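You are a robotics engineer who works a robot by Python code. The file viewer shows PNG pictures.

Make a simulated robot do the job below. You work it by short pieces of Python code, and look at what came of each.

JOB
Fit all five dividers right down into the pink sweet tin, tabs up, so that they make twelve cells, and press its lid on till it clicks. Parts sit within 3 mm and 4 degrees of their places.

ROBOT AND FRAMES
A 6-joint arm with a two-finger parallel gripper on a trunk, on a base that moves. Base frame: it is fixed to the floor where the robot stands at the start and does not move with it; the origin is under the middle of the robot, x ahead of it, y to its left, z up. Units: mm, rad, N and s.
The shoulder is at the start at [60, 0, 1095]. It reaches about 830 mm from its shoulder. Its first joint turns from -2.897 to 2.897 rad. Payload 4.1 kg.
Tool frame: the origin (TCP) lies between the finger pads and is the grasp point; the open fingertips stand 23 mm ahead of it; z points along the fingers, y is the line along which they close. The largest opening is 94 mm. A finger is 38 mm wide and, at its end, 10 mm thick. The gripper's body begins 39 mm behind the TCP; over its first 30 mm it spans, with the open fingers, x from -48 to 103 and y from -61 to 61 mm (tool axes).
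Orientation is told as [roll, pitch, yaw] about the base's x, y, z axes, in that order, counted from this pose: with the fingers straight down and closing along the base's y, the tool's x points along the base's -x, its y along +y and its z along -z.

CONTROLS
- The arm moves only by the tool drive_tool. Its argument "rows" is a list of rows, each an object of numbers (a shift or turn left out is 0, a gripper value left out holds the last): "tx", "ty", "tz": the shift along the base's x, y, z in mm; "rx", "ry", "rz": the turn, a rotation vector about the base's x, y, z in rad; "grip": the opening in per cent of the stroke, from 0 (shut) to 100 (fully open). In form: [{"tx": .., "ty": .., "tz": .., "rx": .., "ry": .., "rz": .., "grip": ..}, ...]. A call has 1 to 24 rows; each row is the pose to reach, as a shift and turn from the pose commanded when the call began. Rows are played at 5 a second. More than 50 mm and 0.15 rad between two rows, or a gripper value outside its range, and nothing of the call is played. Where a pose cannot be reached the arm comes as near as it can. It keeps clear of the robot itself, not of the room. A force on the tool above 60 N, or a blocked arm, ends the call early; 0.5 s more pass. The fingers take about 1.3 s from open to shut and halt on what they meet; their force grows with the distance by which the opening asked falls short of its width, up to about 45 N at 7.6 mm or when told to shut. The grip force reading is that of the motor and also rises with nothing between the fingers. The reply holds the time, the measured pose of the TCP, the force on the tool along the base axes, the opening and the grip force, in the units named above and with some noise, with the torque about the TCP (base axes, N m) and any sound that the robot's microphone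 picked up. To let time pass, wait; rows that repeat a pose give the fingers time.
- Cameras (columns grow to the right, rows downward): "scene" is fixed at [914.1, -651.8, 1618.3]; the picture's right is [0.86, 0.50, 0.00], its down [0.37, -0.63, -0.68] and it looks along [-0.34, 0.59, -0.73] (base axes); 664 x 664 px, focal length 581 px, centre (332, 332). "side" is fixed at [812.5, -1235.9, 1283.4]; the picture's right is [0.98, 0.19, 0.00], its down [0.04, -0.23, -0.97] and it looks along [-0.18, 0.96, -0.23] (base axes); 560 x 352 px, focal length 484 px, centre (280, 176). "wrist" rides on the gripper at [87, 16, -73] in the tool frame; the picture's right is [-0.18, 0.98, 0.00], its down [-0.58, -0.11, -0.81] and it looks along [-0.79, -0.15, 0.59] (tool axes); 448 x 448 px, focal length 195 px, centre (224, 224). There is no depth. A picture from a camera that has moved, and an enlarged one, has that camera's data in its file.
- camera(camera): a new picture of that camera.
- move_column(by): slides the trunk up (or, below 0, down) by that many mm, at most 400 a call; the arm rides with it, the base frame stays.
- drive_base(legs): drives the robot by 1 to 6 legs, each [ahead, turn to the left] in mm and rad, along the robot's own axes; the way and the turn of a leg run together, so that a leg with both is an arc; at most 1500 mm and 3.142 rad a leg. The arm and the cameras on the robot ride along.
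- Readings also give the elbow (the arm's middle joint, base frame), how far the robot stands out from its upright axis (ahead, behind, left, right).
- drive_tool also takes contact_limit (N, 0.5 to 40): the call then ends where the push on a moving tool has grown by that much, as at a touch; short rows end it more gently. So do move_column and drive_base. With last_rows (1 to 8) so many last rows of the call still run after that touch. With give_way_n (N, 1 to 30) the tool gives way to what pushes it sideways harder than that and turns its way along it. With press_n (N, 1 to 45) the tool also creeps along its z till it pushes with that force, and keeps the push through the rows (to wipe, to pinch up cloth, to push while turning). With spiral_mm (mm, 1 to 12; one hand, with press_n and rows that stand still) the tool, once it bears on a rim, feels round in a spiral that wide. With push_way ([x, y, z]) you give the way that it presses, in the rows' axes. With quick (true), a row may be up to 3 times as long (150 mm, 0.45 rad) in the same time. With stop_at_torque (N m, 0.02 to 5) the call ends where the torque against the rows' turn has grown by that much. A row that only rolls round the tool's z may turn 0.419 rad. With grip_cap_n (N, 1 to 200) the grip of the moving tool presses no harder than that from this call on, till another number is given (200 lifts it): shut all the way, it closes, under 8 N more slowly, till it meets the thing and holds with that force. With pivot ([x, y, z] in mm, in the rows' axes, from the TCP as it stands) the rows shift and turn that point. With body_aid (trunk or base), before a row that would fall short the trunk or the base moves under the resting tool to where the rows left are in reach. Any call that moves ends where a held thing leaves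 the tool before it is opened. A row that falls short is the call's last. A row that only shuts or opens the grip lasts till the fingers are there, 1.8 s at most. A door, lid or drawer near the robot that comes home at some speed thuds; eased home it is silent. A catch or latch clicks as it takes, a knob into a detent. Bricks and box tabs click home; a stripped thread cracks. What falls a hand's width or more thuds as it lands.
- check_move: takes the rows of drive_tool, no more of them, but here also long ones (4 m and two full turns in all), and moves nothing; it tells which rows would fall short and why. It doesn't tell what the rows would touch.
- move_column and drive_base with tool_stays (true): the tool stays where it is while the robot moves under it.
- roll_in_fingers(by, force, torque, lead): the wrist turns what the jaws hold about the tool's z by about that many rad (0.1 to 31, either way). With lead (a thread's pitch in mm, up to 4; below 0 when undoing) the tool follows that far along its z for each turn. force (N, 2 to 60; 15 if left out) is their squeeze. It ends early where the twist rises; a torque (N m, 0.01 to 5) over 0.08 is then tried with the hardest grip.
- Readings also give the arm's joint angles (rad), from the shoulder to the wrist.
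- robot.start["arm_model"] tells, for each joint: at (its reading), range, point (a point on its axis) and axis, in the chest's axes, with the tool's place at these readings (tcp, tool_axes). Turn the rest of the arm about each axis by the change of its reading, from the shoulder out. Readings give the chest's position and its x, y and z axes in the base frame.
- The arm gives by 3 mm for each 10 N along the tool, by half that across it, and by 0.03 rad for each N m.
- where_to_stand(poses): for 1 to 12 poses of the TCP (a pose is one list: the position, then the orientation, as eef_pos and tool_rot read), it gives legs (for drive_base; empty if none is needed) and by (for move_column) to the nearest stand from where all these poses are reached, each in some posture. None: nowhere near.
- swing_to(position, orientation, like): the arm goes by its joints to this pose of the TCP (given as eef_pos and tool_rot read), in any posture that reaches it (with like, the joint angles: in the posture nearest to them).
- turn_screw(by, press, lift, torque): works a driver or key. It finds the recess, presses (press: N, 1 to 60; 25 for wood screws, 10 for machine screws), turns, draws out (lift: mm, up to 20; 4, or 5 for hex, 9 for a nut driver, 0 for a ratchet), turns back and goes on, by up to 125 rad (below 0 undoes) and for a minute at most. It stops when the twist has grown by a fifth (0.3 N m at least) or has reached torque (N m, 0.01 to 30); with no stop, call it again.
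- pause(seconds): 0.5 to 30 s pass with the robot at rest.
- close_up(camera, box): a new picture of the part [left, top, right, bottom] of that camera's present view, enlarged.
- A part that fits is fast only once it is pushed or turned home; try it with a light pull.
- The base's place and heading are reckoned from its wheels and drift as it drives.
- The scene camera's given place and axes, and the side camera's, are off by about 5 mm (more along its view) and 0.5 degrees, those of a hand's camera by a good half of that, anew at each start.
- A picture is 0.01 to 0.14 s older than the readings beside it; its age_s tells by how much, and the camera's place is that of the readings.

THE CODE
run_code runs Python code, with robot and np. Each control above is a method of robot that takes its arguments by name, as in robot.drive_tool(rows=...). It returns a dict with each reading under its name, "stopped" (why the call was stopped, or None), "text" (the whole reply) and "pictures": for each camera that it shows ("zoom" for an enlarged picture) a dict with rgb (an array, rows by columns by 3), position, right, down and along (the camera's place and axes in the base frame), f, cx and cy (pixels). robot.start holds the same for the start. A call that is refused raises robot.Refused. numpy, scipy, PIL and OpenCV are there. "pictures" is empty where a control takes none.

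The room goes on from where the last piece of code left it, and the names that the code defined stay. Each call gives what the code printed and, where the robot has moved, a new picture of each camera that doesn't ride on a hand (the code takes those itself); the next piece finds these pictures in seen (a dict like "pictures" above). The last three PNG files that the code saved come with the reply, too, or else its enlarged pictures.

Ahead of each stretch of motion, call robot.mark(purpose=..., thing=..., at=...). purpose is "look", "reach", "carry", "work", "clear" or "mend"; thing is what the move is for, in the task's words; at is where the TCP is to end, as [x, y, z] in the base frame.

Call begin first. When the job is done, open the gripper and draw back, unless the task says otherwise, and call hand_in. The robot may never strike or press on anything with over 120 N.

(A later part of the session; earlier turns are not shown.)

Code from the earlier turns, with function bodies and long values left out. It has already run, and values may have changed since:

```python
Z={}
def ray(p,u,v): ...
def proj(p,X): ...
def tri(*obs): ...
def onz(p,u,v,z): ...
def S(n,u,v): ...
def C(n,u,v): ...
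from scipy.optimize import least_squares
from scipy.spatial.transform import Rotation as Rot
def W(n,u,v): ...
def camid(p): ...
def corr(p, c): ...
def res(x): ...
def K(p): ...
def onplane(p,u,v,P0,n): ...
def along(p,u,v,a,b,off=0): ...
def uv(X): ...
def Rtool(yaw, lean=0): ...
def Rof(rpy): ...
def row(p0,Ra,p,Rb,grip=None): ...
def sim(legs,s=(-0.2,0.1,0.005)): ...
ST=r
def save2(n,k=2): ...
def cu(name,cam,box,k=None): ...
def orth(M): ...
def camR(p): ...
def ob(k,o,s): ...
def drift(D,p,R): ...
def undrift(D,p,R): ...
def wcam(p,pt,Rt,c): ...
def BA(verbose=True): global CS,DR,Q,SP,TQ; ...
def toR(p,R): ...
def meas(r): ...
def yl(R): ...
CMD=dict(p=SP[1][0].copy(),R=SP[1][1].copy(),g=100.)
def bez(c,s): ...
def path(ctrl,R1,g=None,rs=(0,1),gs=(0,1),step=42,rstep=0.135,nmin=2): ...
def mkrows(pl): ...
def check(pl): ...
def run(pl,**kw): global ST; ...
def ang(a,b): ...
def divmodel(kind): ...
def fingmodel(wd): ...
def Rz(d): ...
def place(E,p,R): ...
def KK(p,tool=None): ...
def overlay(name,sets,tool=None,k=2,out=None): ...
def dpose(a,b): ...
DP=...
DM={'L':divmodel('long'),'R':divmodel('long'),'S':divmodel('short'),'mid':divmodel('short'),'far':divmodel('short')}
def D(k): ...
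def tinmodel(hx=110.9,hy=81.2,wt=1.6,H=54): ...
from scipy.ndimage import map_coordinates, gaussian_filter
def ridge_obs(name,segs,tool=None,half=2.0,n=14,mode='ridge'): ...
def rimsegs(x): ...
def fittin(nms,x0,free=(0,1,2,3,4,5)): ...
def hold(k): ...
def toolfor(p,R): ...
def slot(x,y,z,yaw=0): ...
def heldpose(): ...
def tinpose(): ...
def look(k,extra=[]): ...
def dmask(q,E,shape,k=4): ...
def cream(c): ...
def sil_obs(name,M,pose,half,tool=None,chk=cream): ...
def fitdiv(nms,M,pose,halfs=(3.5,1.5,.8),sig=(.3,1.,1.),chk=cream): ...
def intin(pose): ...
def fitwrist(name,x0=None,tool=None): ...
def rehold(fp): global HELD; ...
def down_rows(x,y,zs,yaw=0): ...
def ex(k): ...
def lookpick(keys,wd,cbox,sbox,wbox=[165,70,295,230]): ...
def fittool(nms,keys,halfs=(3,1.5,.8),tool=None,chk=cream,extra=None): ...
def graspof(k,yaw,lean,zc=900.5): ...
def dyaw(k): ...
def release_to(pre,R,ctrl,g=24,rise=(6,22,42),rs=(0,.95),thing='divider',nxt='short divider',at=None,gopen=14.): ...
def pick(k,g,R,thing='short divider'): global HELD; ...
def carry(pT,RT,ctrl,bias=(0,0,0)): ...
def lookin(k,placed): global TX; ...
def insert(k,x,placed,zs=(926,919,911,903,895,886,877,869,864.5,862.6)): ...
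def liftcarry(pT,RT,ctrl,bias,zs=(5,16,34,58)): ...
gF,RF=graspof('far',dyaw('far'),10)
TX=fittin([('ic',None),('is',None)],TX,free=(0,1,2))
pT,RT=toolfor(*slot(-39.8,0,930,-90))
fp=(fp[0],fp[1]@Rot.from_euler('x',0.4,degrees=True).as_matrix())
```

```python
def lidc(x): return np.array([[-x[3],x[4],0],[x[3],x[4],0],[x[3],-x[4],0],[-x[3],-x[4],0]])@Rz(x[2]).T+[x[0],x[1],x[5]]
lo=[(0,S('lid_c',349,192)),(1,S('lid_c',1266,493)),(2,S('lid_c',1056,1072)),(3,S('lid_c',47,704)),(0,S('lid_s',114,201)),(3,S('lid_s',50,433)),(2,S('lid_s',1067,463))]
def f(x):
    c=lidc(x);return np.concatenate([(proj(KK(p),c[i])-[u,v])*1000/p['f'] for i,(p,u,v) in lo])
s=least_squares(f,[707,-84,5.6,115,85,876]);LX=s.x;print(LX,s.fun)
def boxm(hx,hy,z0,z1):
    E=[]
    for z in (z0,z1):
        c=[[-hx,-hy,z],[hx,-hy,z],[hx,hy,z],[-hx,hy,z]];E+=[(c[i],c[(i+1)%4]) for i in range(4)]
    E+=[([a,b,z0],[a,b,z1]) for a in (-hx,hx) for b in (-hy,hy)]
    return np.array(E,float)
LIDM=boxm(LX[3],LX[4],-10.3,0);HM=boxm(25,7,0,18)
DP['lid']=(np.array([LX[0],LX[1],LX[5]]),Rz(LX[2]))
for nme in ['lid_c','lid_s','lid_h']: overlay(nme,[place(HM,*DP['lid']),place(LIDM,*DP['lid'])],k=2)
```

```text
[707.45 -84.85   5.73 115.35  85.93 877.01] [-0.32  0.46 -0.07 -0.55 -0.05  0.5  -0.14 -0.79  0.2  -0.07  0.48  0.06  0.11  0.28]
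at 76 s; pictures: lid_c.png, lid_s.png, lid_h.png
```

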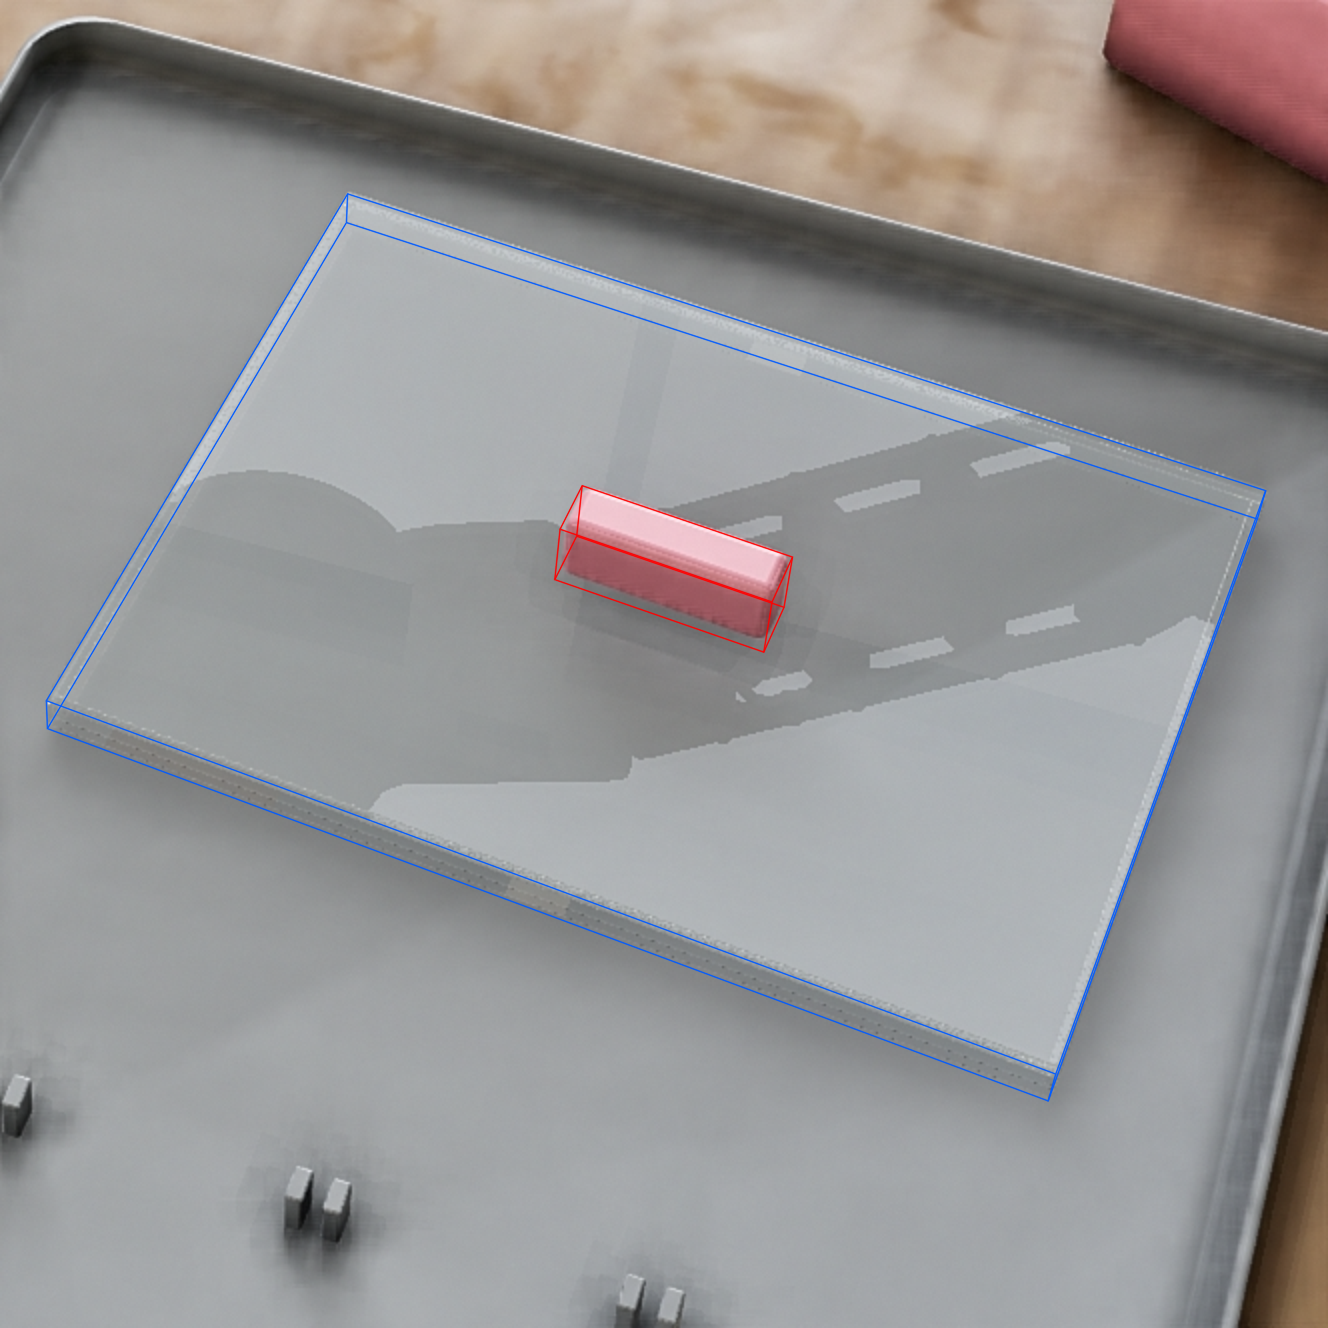

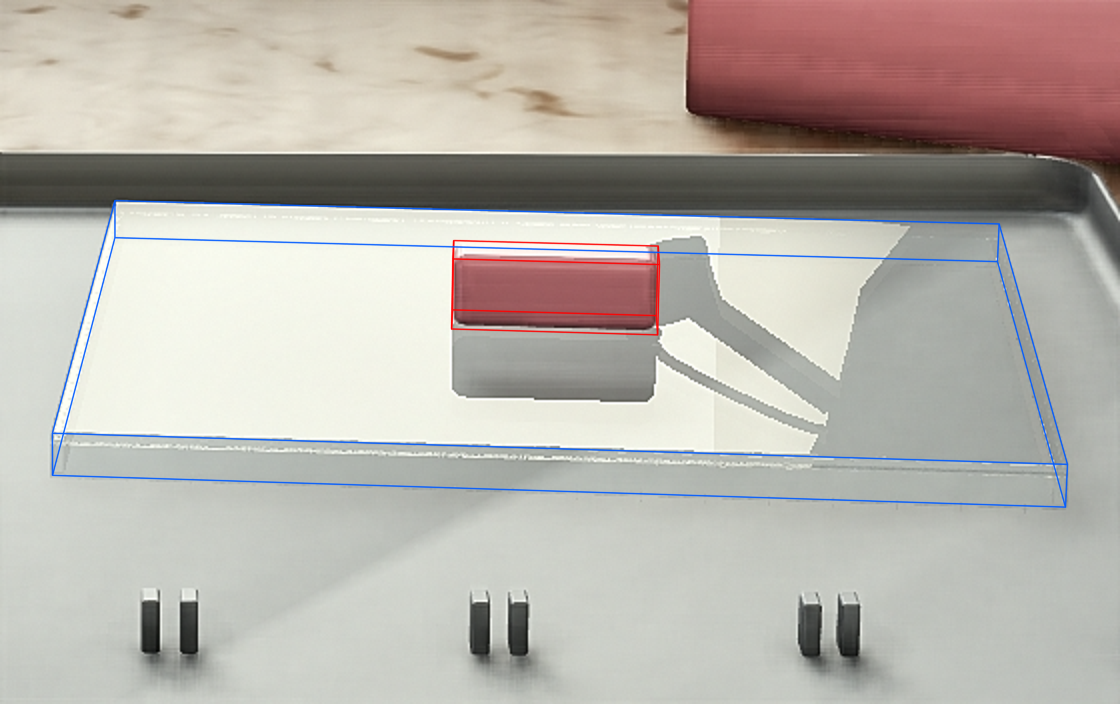

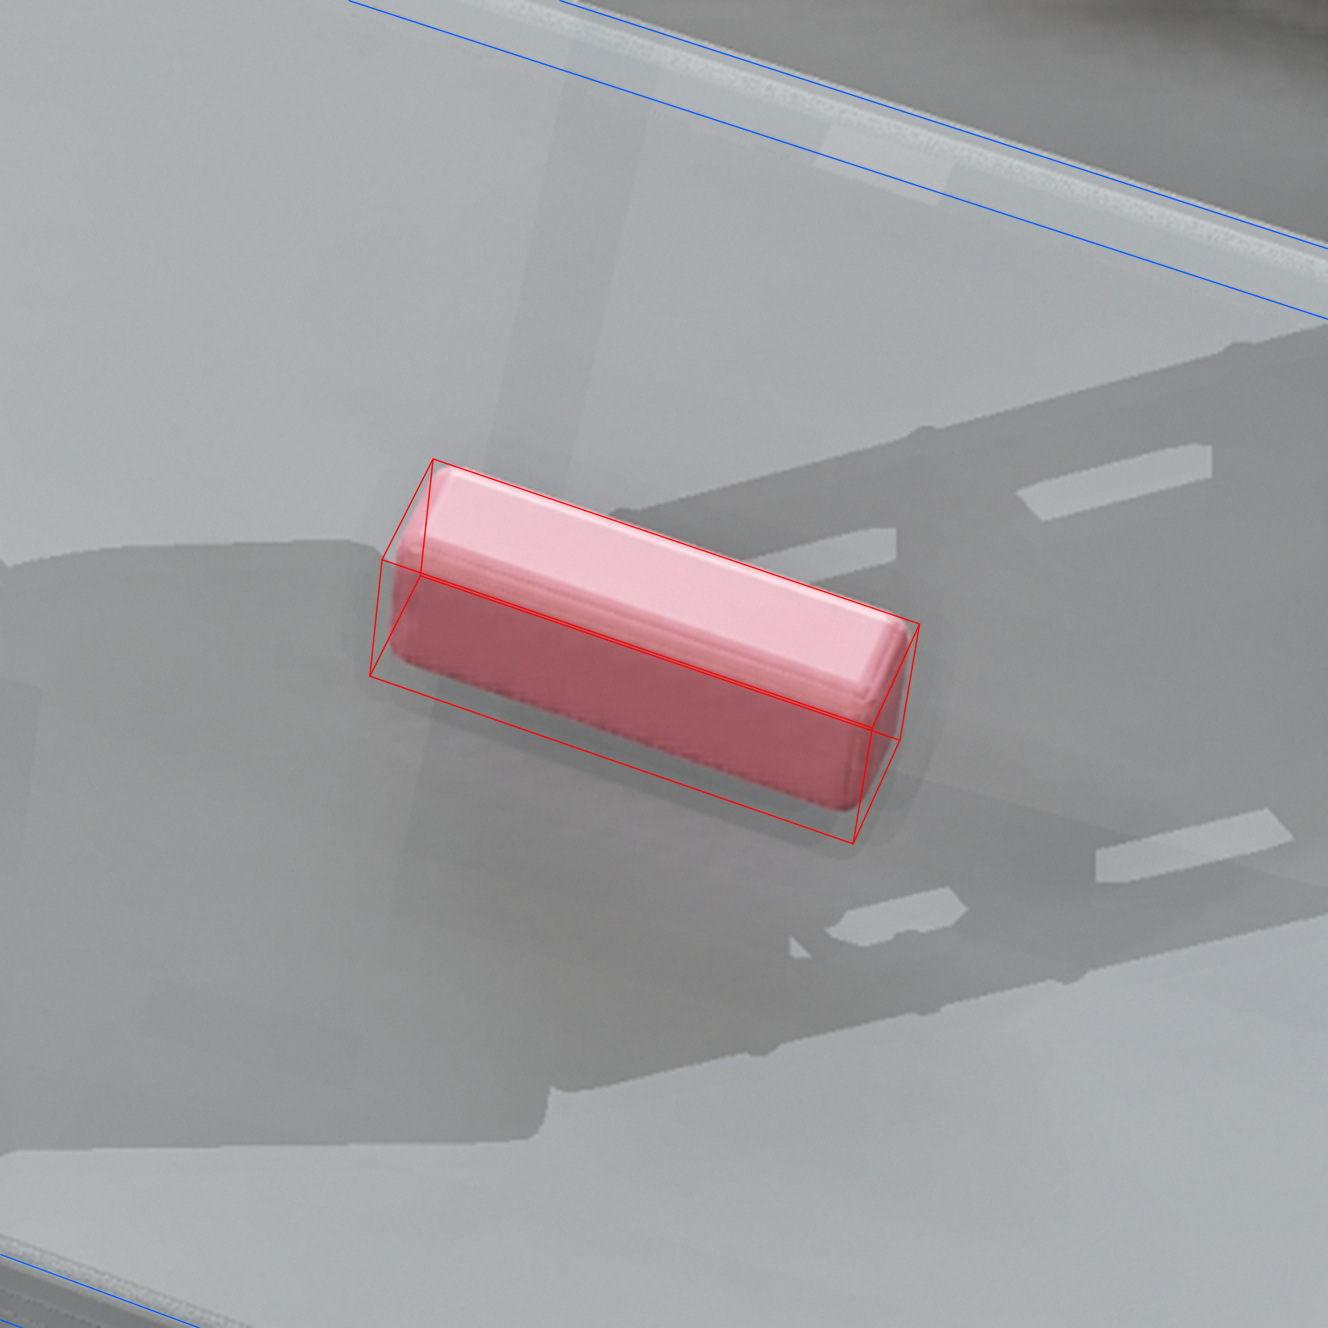

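```python
RH=Rtool(LX[2],0);gH=np.array([LX[0],LX[1],901.6]);preH=gH+[0,0,34]
release_to(preH,RH,[np.array([-10,-15,30]),preH+[10,40,75]],g=34,thing='short divider',nxt='lid',at=gH.tolist(),rise=(6,22,44))
cu('pw','wrist',[130,70,330,260]);cu('ps','side',[272,186,382,255]);cu('pc','scene',[310,290,495,475])
HM=boxm(24.8,6,0,18)
tool=(CMD['p'],CMD['R'])
for nme in ['pw','ps','pc']: overlay(nme,[place(HM,*DP['lid']),place(fingmodel(ST['gripper_width']),*tool),place(LIDM,*DP['lid'])],tool,k=2)
```

```text
rows 4 stopped None | t 77.7 meas [817.33 200.74 952.4 ] [-11.82  10.03   0.11] meas-cmd [ 1.46  1.82 -1.49] [-0.02  0.19 -0.05] F [0.8, -0.1, 0.8] T [0.03, 0.02, 0.01] w 13.2 0.1 q [-0.204, 0.922, 0.0, 1.145, -0.115, 0.93, 0.635] trunk [-525.0, 65.0]
["joints allow a turn about the tool's z of: [2.269, -3.491]"]
10 every row is in reach 935.6
rows 10 stopped None | t 80.2 meas [707.73 -83.02 933.8 ] [6.04 0.17 0.06] meas-cmd [ 0.28  1.84 -1.8 ] [0.31 0.17 0.06] F [0.0, 0.6, 1.2] T [0.0, 0.0, -0.01] w 32.3 0.1 q [0.335, 0.628, 0.0, 1.744, 0.003, 0.768, -0.281] trunk [-525.0, 65.0]
["joints allow a turn about the tool's z of: [3.142, -2.618]"]
at 80 s; pictures: scene, side, pw.png, ps.png, pc.png
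```

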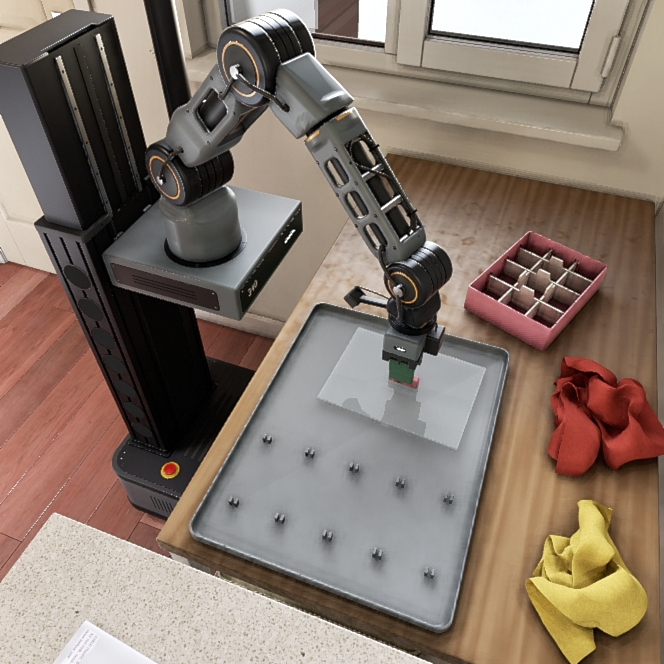

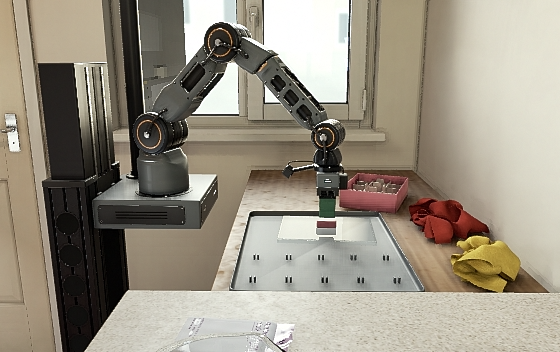

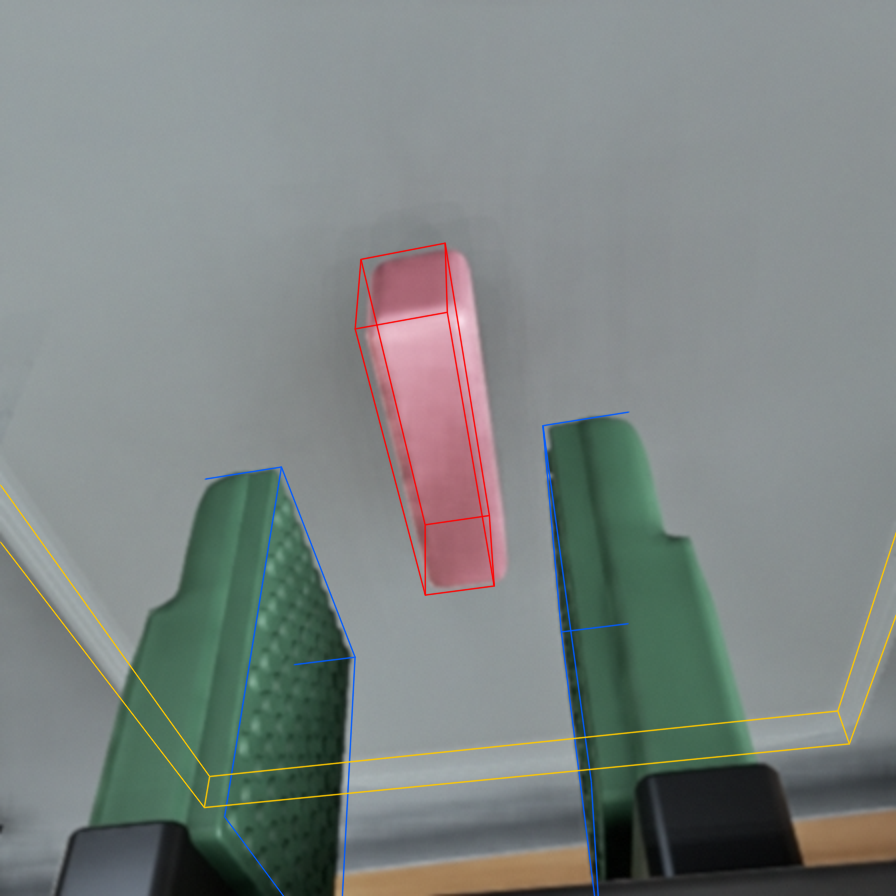

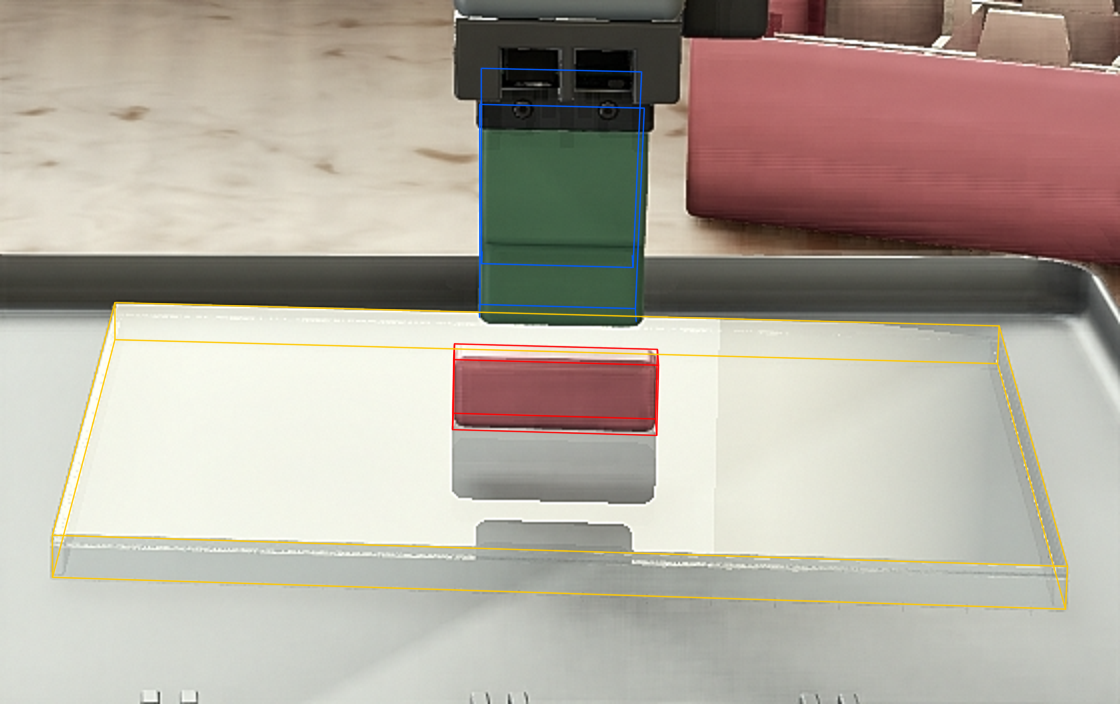

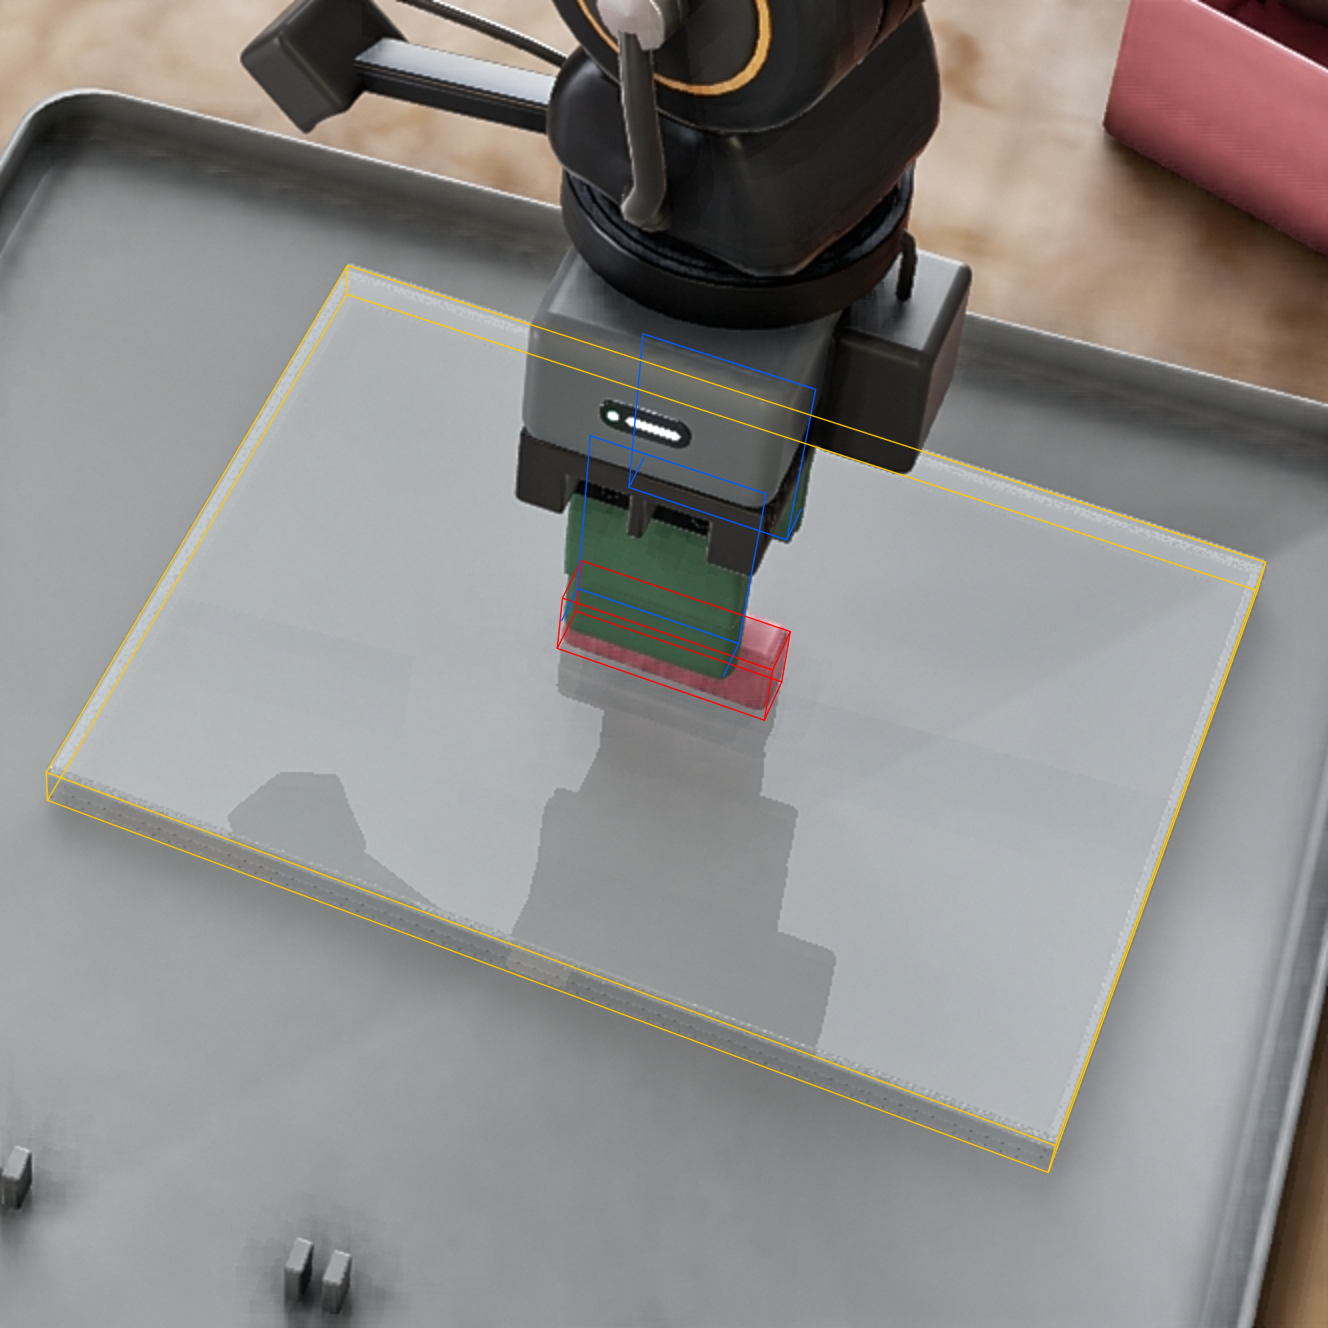

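```python
cu('ic','scene',[462,218,612,368]);cu('is','side',[328,160,422,219])
TX=fittin([('ic',None),('is',None)],TX,free=(0,1,2))
DP['L']=slot(0,-26.75,864.3);DP['R']=slot(0,26.75,864.3);DP['S']=slot(22,0,864.3,-90);DP['mid']=slot(72.1,0,864.3,-90);DP['far']=slot(-39.8,0,864.3,-90)
for k in ['L','R','S','mid','far']:
    fp=fitdiv(['ic','is'],DM[k],DP[k],halfs=(1.2,.8));print(k,intin(fp))
def grad_obs(name,segs,tool=None,half=1.5,n=20,sign=None):
    p=Z[name];q=KK(p,tool);g=gaussian_filter(p['rgb'].astype(float).mean(2),0.6);out=[]
    for j,(a,b) in enumerate(segs):
        for s in np.linspace(.05,.95,n):
            X=a+(b-a)*s;u=proj(q,X);d=proj(q,X+(b-a)*.01)-u;d/=np.linalg.norm(d);nn=np.array([-d[1],d[0]])
            sc_=q['f']/((X-q['position'])@q['along']);tt=np.arange(-half*sc_-1,half*sc_+1,.1)
            if not(8<u[0]<g.shape[1]-8 and 8<u[1]<g.shape[0]-8): continue
            pr=np.mean([map_coordinates(g,[u[1]+tt*nn[1]+k*d[1]-.5,u[0]+tt*nn[0]+k*d[0]-.5],order=1) for k in range(-6,7)],0)
            gr=np.abs(gaussian_filter(np.gradient(pr),3))*10;i=gr.argmax()
            if i<5 or i>len(tt)-6 or gr[i]<3: continue
            out.append((q,j,s,u+tt[i]*nn,nn,sc_))
    return out
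def lsegs(x): c=lidc(x);return [(c[i],c[(i+1)%4]) for i in range(4)]
x=LX.copy()
for it in range(2):
    O=[o for nm in ('pc','lid_c','ps','lid_s') for o in grad_obs(nm,lsegs(x)) if not(nm in('ps','lid_s') and o[1]==1)]
    def f(x):
        sg=lsegs(x);return np.r_[[(proj(q,sg[j][0]+(sg[j][1]-sg[j][0])*s)-u)@nn/k for q,j,s,u,nn,k in O],(x[3]-x[4]-(TX[3]-TX[4]))*3]
    s=least_squares(f,x,loss='soft_l1',f_scale=.15);x=s.x;print(x,np.bincount([o[1] for o in O]),np.median(np.abs(s.fun)))
LX2=x
save2('ic');save2('is')
```

```text
tin [825.83 236.94  78.16 110.73  80.99 916.64] n 102 [28 28 23 23] rms 0.39
div shift(local) [-0.91 -0.01  1.39] rot [0.27 0.06 0.03] grow -0.04 sd [0.59 0.15 0.21 0.22 0.22 0.08] n [41, 13] med 0.03
L (array([ -0.91, -26.76, 865.69]), array([0.03, 0.06, 0.27]))
div shift(local) [-0.51 -0.09  1.21] rot [ 0.04 -0.08 -0.07] grow 0.05 sd [0.38 0.15 0.18 0.19 0.15 0.07] n [42, 12] med 0.04
R (array([ -0.51,  26.66, 865.51]), array([-0.07, -0.08,  0.04]))
div shift(local) [ 0.44 -0.02  1.01] rot [ 0.58 -0.06 -0.06] grow 0.19 sd [0.08 0.25 0.07 0.38 0.07 0.1 ] n [53, 32] med 0.05
S (array([ 21.98,  -0.44, 865.31]), array([-90.06,  -0.06,   0.58]))
div shift(local) [ 0.25 -0.91  1.06] rot [ 0.11 -0.03  0.17] grow 0.15 sd [0.07 0.18 0.07 0.25 0.07 0.11] n [51, 42] med 0.05
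mid (array([ 71.19,  -0.25, 865.36]), array([-89.83,  -0.03,   0.11]))
div shift(local) [ 0.41 -0.75  1.08] rot [ 0.04 -0.09 -0.11] grow 0.15 sd [0.08 0.17 0.09 0.24 0.06 0.09] n [54, 35] med 0.05
far (array([-40.55,  -0.41, 865.38]), array([-90.11,  -0.09,   0.04]))
[707.67 -84.84   5.71 115.29  86.65 876.99] [69 40 74 80] 0.11012736967525111
[707.65 -84.74   5.7  115.31  86.7  876.88] [70 40 80 80] 0.10153151540881161
at 80 s; pictures: ic.png, is.png
```

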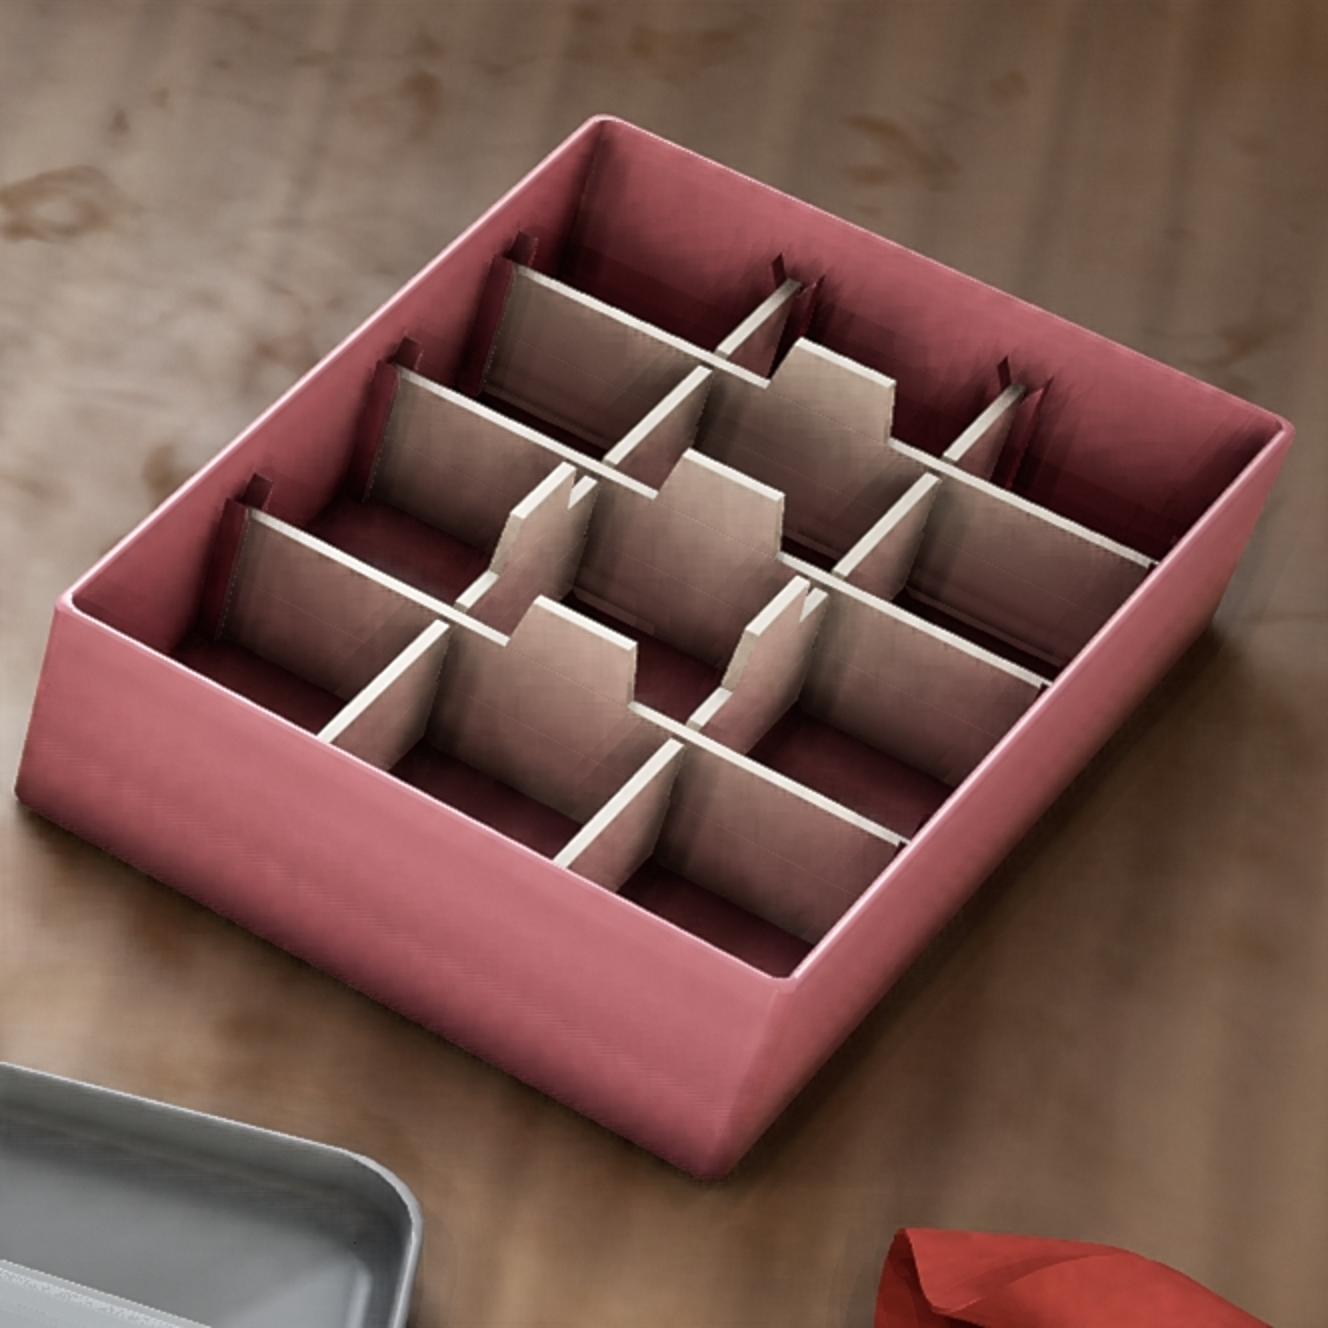

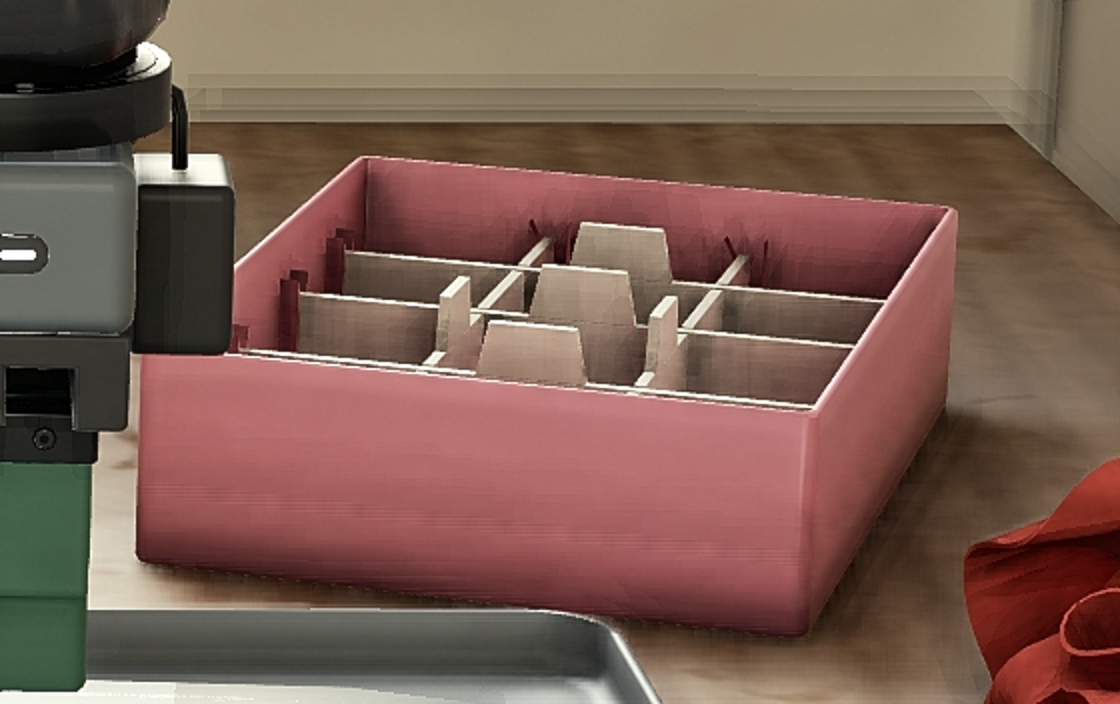

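```python
LX=np.array([707.55,-83.7,5.7,115.3,85.6,876.7]);LIDM=boxm(LX[3],LX[4],-11,0)
DP['lid']=(np.array([LX[0],LX[1],LX[5]]),Rz(LX[2]))
CMD['p']=CMD['p']+[0.5,-0.5,-0.5]
RH=Rtool(LX[2],0);gH=np.array([LX[0],LX[1],901.4])
robot.mark(purpose='reach',thing='lid',at=gH.tolist())
r=run(path([gH],RH,g=24,step=16)+[(gH,RH,0.)])
HELD=hold('lid')
cu('pw','wrist',[0,60,448,300]);cu('ps','side',[272,186,382,255]);cu('pc','scene',[310,290,495,475])
tool=(CMD['p'],CMD['R'])
for nme in ['pw','ps','pc']: overlay(nme,[place(HM,*DP['lid']),place(fingmodel(ST['gripper_width']),*tool),place(LIDM,*DP['lid'])],tool,k=2)
```

```text
rows 5 stopped None | t 81.8 meas [706.83 -81.22 899.5 ] [5.93 0.06 0.06] meas-cmd [-0.72  2.48 -1.9 ] [0.23 0.06 0.06] F [0.4, 0.0, 0.1] T [-0.13, 0.05, -0.05] w 13.6 44.8 q [0.332, 0.698, 0.0, 1.745, 0.002, 0.696, -0.276] trunk [-525.0, 65.0]
["joints allow a turn about the tool's z of: [3.142, -2.618]"]
at 82 s; pictures: scene, side, pw.png, ps.png, pc.png
```

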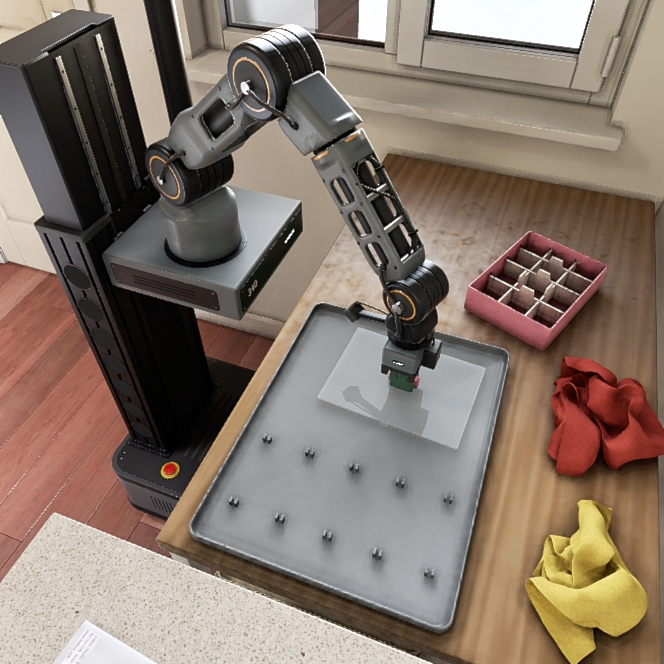

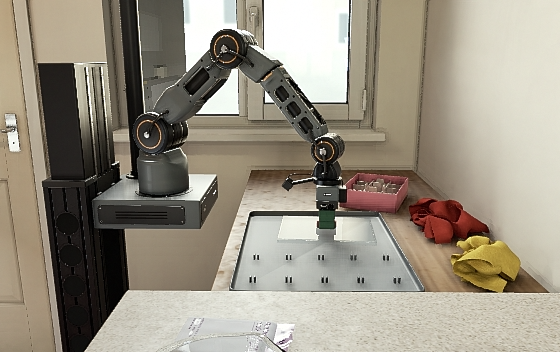

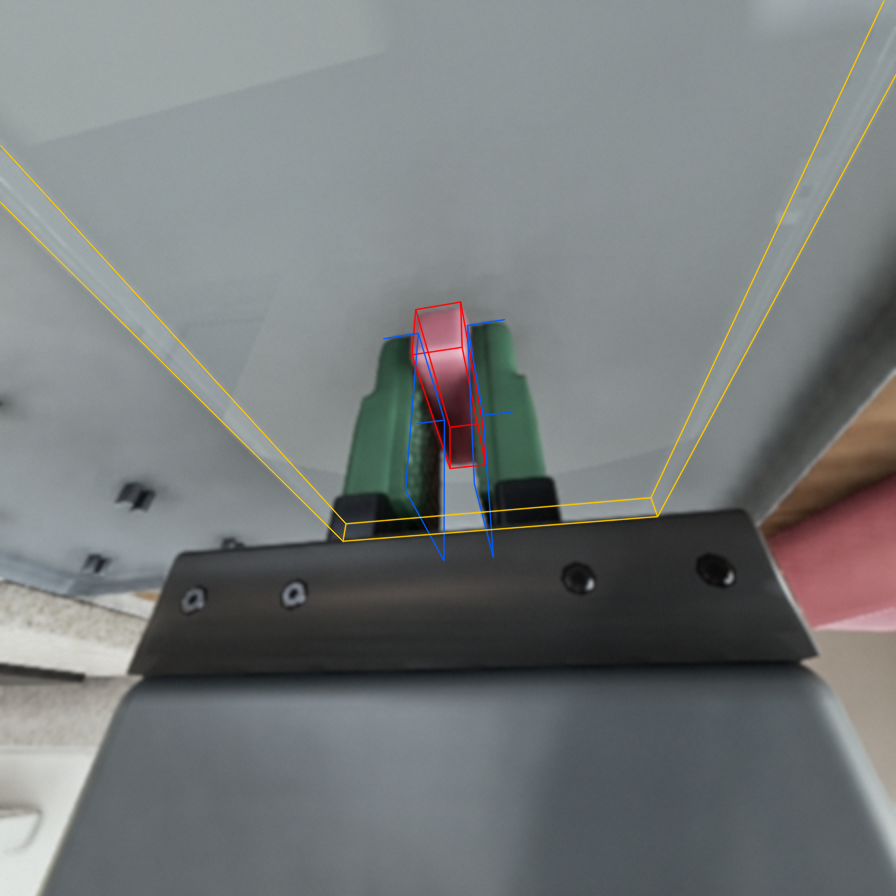

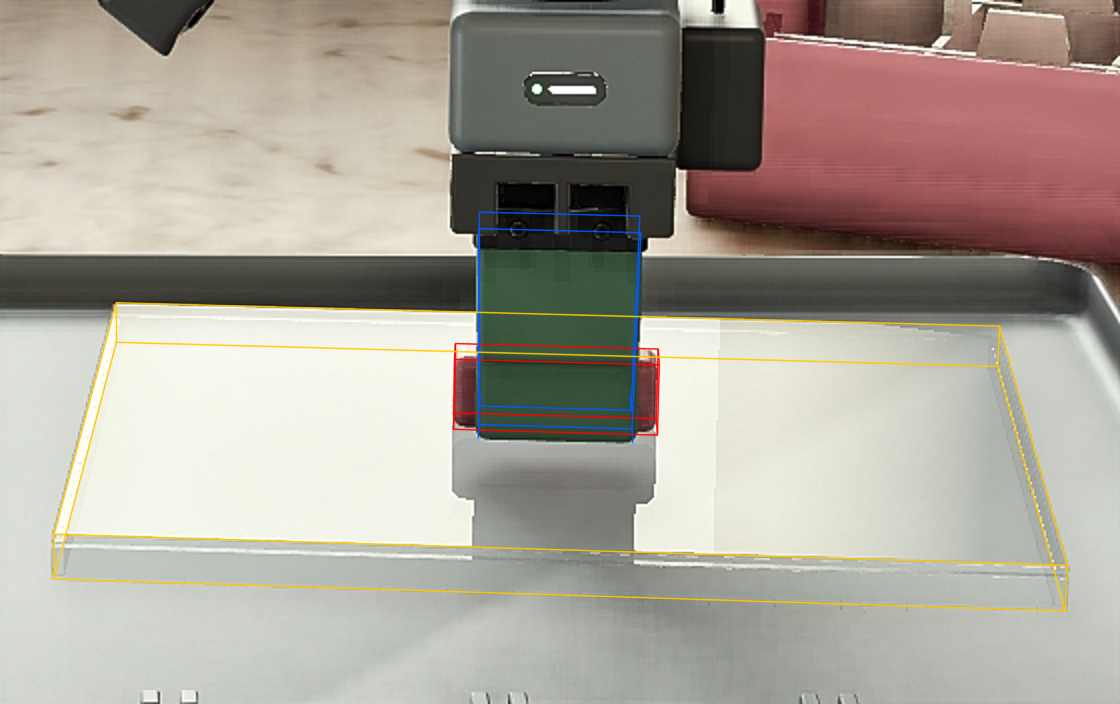

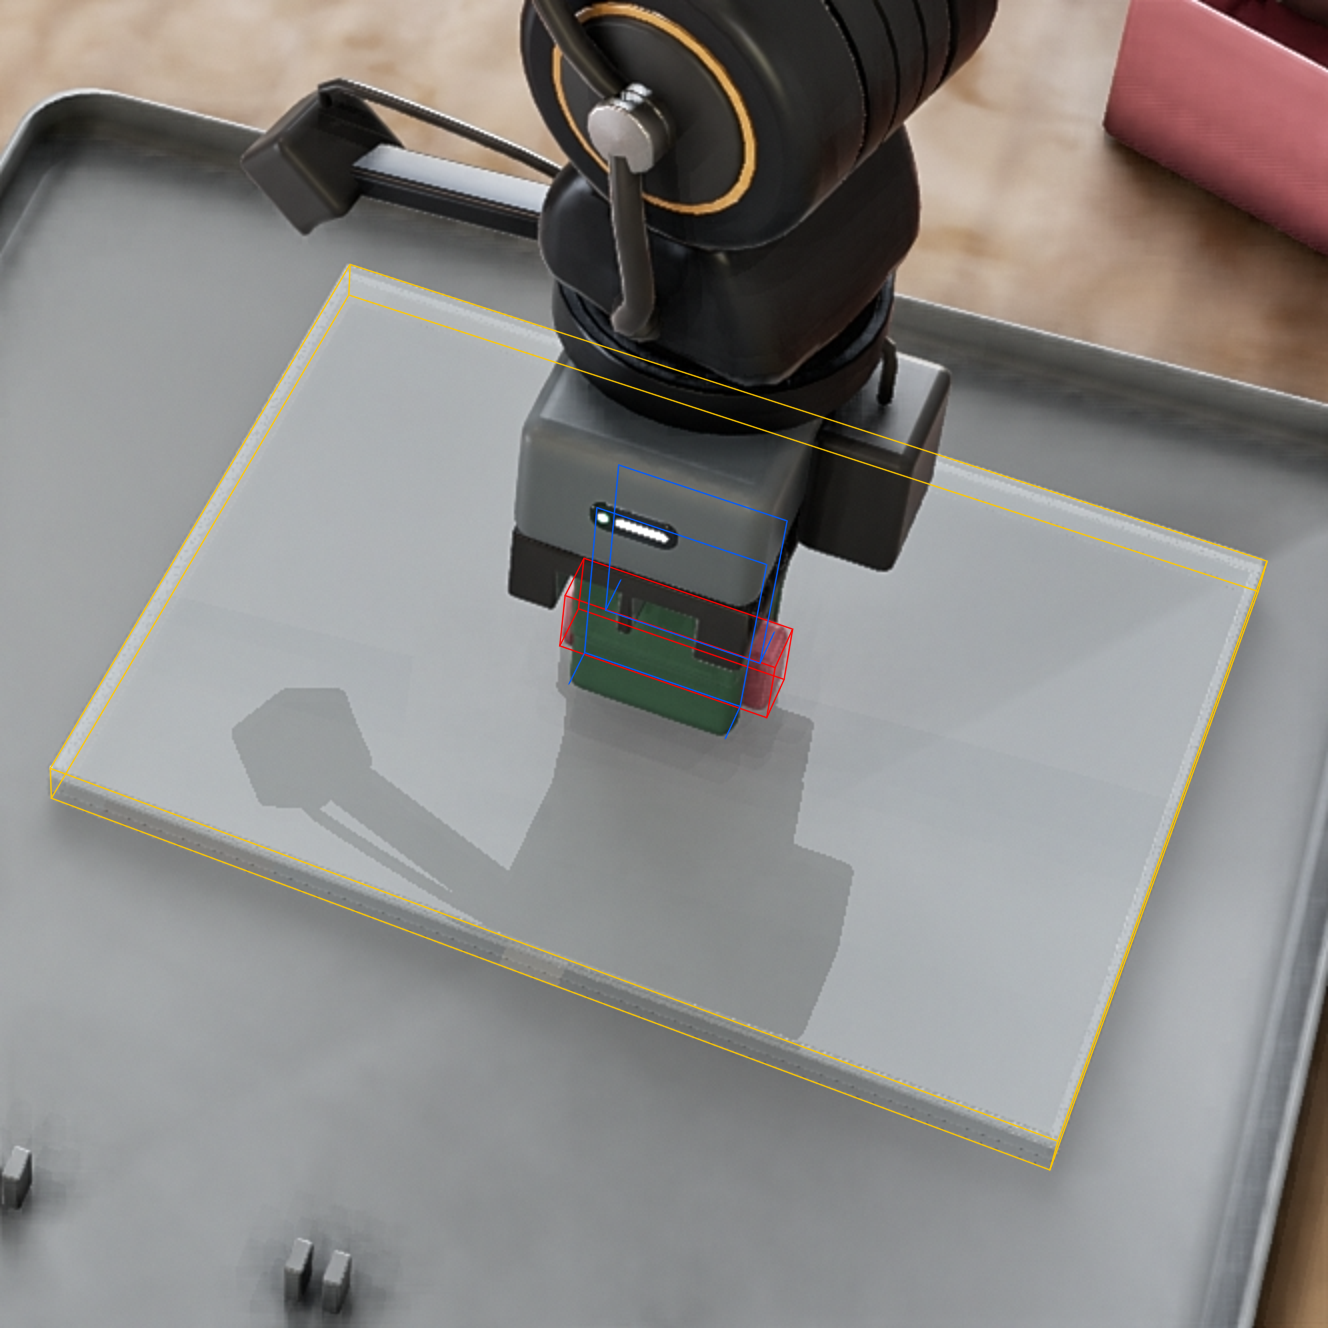

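```python
pT,RT=toolfor(*slot(0,0,936));print(pT,yl(RT))
robot.mark(purpose='carry',thing='lid',at=(pT-[0,0,17]).tolist())
liftcarry(pT,RT,[np.array([0,5,50]),pT+[-25,-40,50]],(0,1,0.5),zs=(5,17,38,62))
cu('ic','scene',[455,205,620,370]);cu('is','side',[324,156,426,220]);cu('iw','wrist',[0,0,448,300])
tool=(CMD['p'],CMD['R'])
for nme in ['ic','is','iw']:
    overlay(nme,[place(LIDM,*heldpose())],tool,k=2)
```

```text
[825.83 236.94 960.7 ] [78.16  0.    0.  ]
16 every row is in reach
rows 16 stopped None | t 85.6 meas [827.97 241.95 959.1 ] [78.58 -0.17 -0.17] meas-cmd [ 2.14  4.01 -2.1 ] [ 0.42 -0.17 -0.17] F [-0.2, -0.1, -1.0] T [0.0, 0.0, 0.03] w 13.5 45.1 q [-0.232, 1.15, 0.0, 0.682, -0.003, 1.307, -0.974] trunk [-525.0, 65.0]
["joints allow a turn about the tool's z of: [3.84, -1.92]"]
at 86 s; pictures: scene, side, ic.png, is.png, iw.png
```

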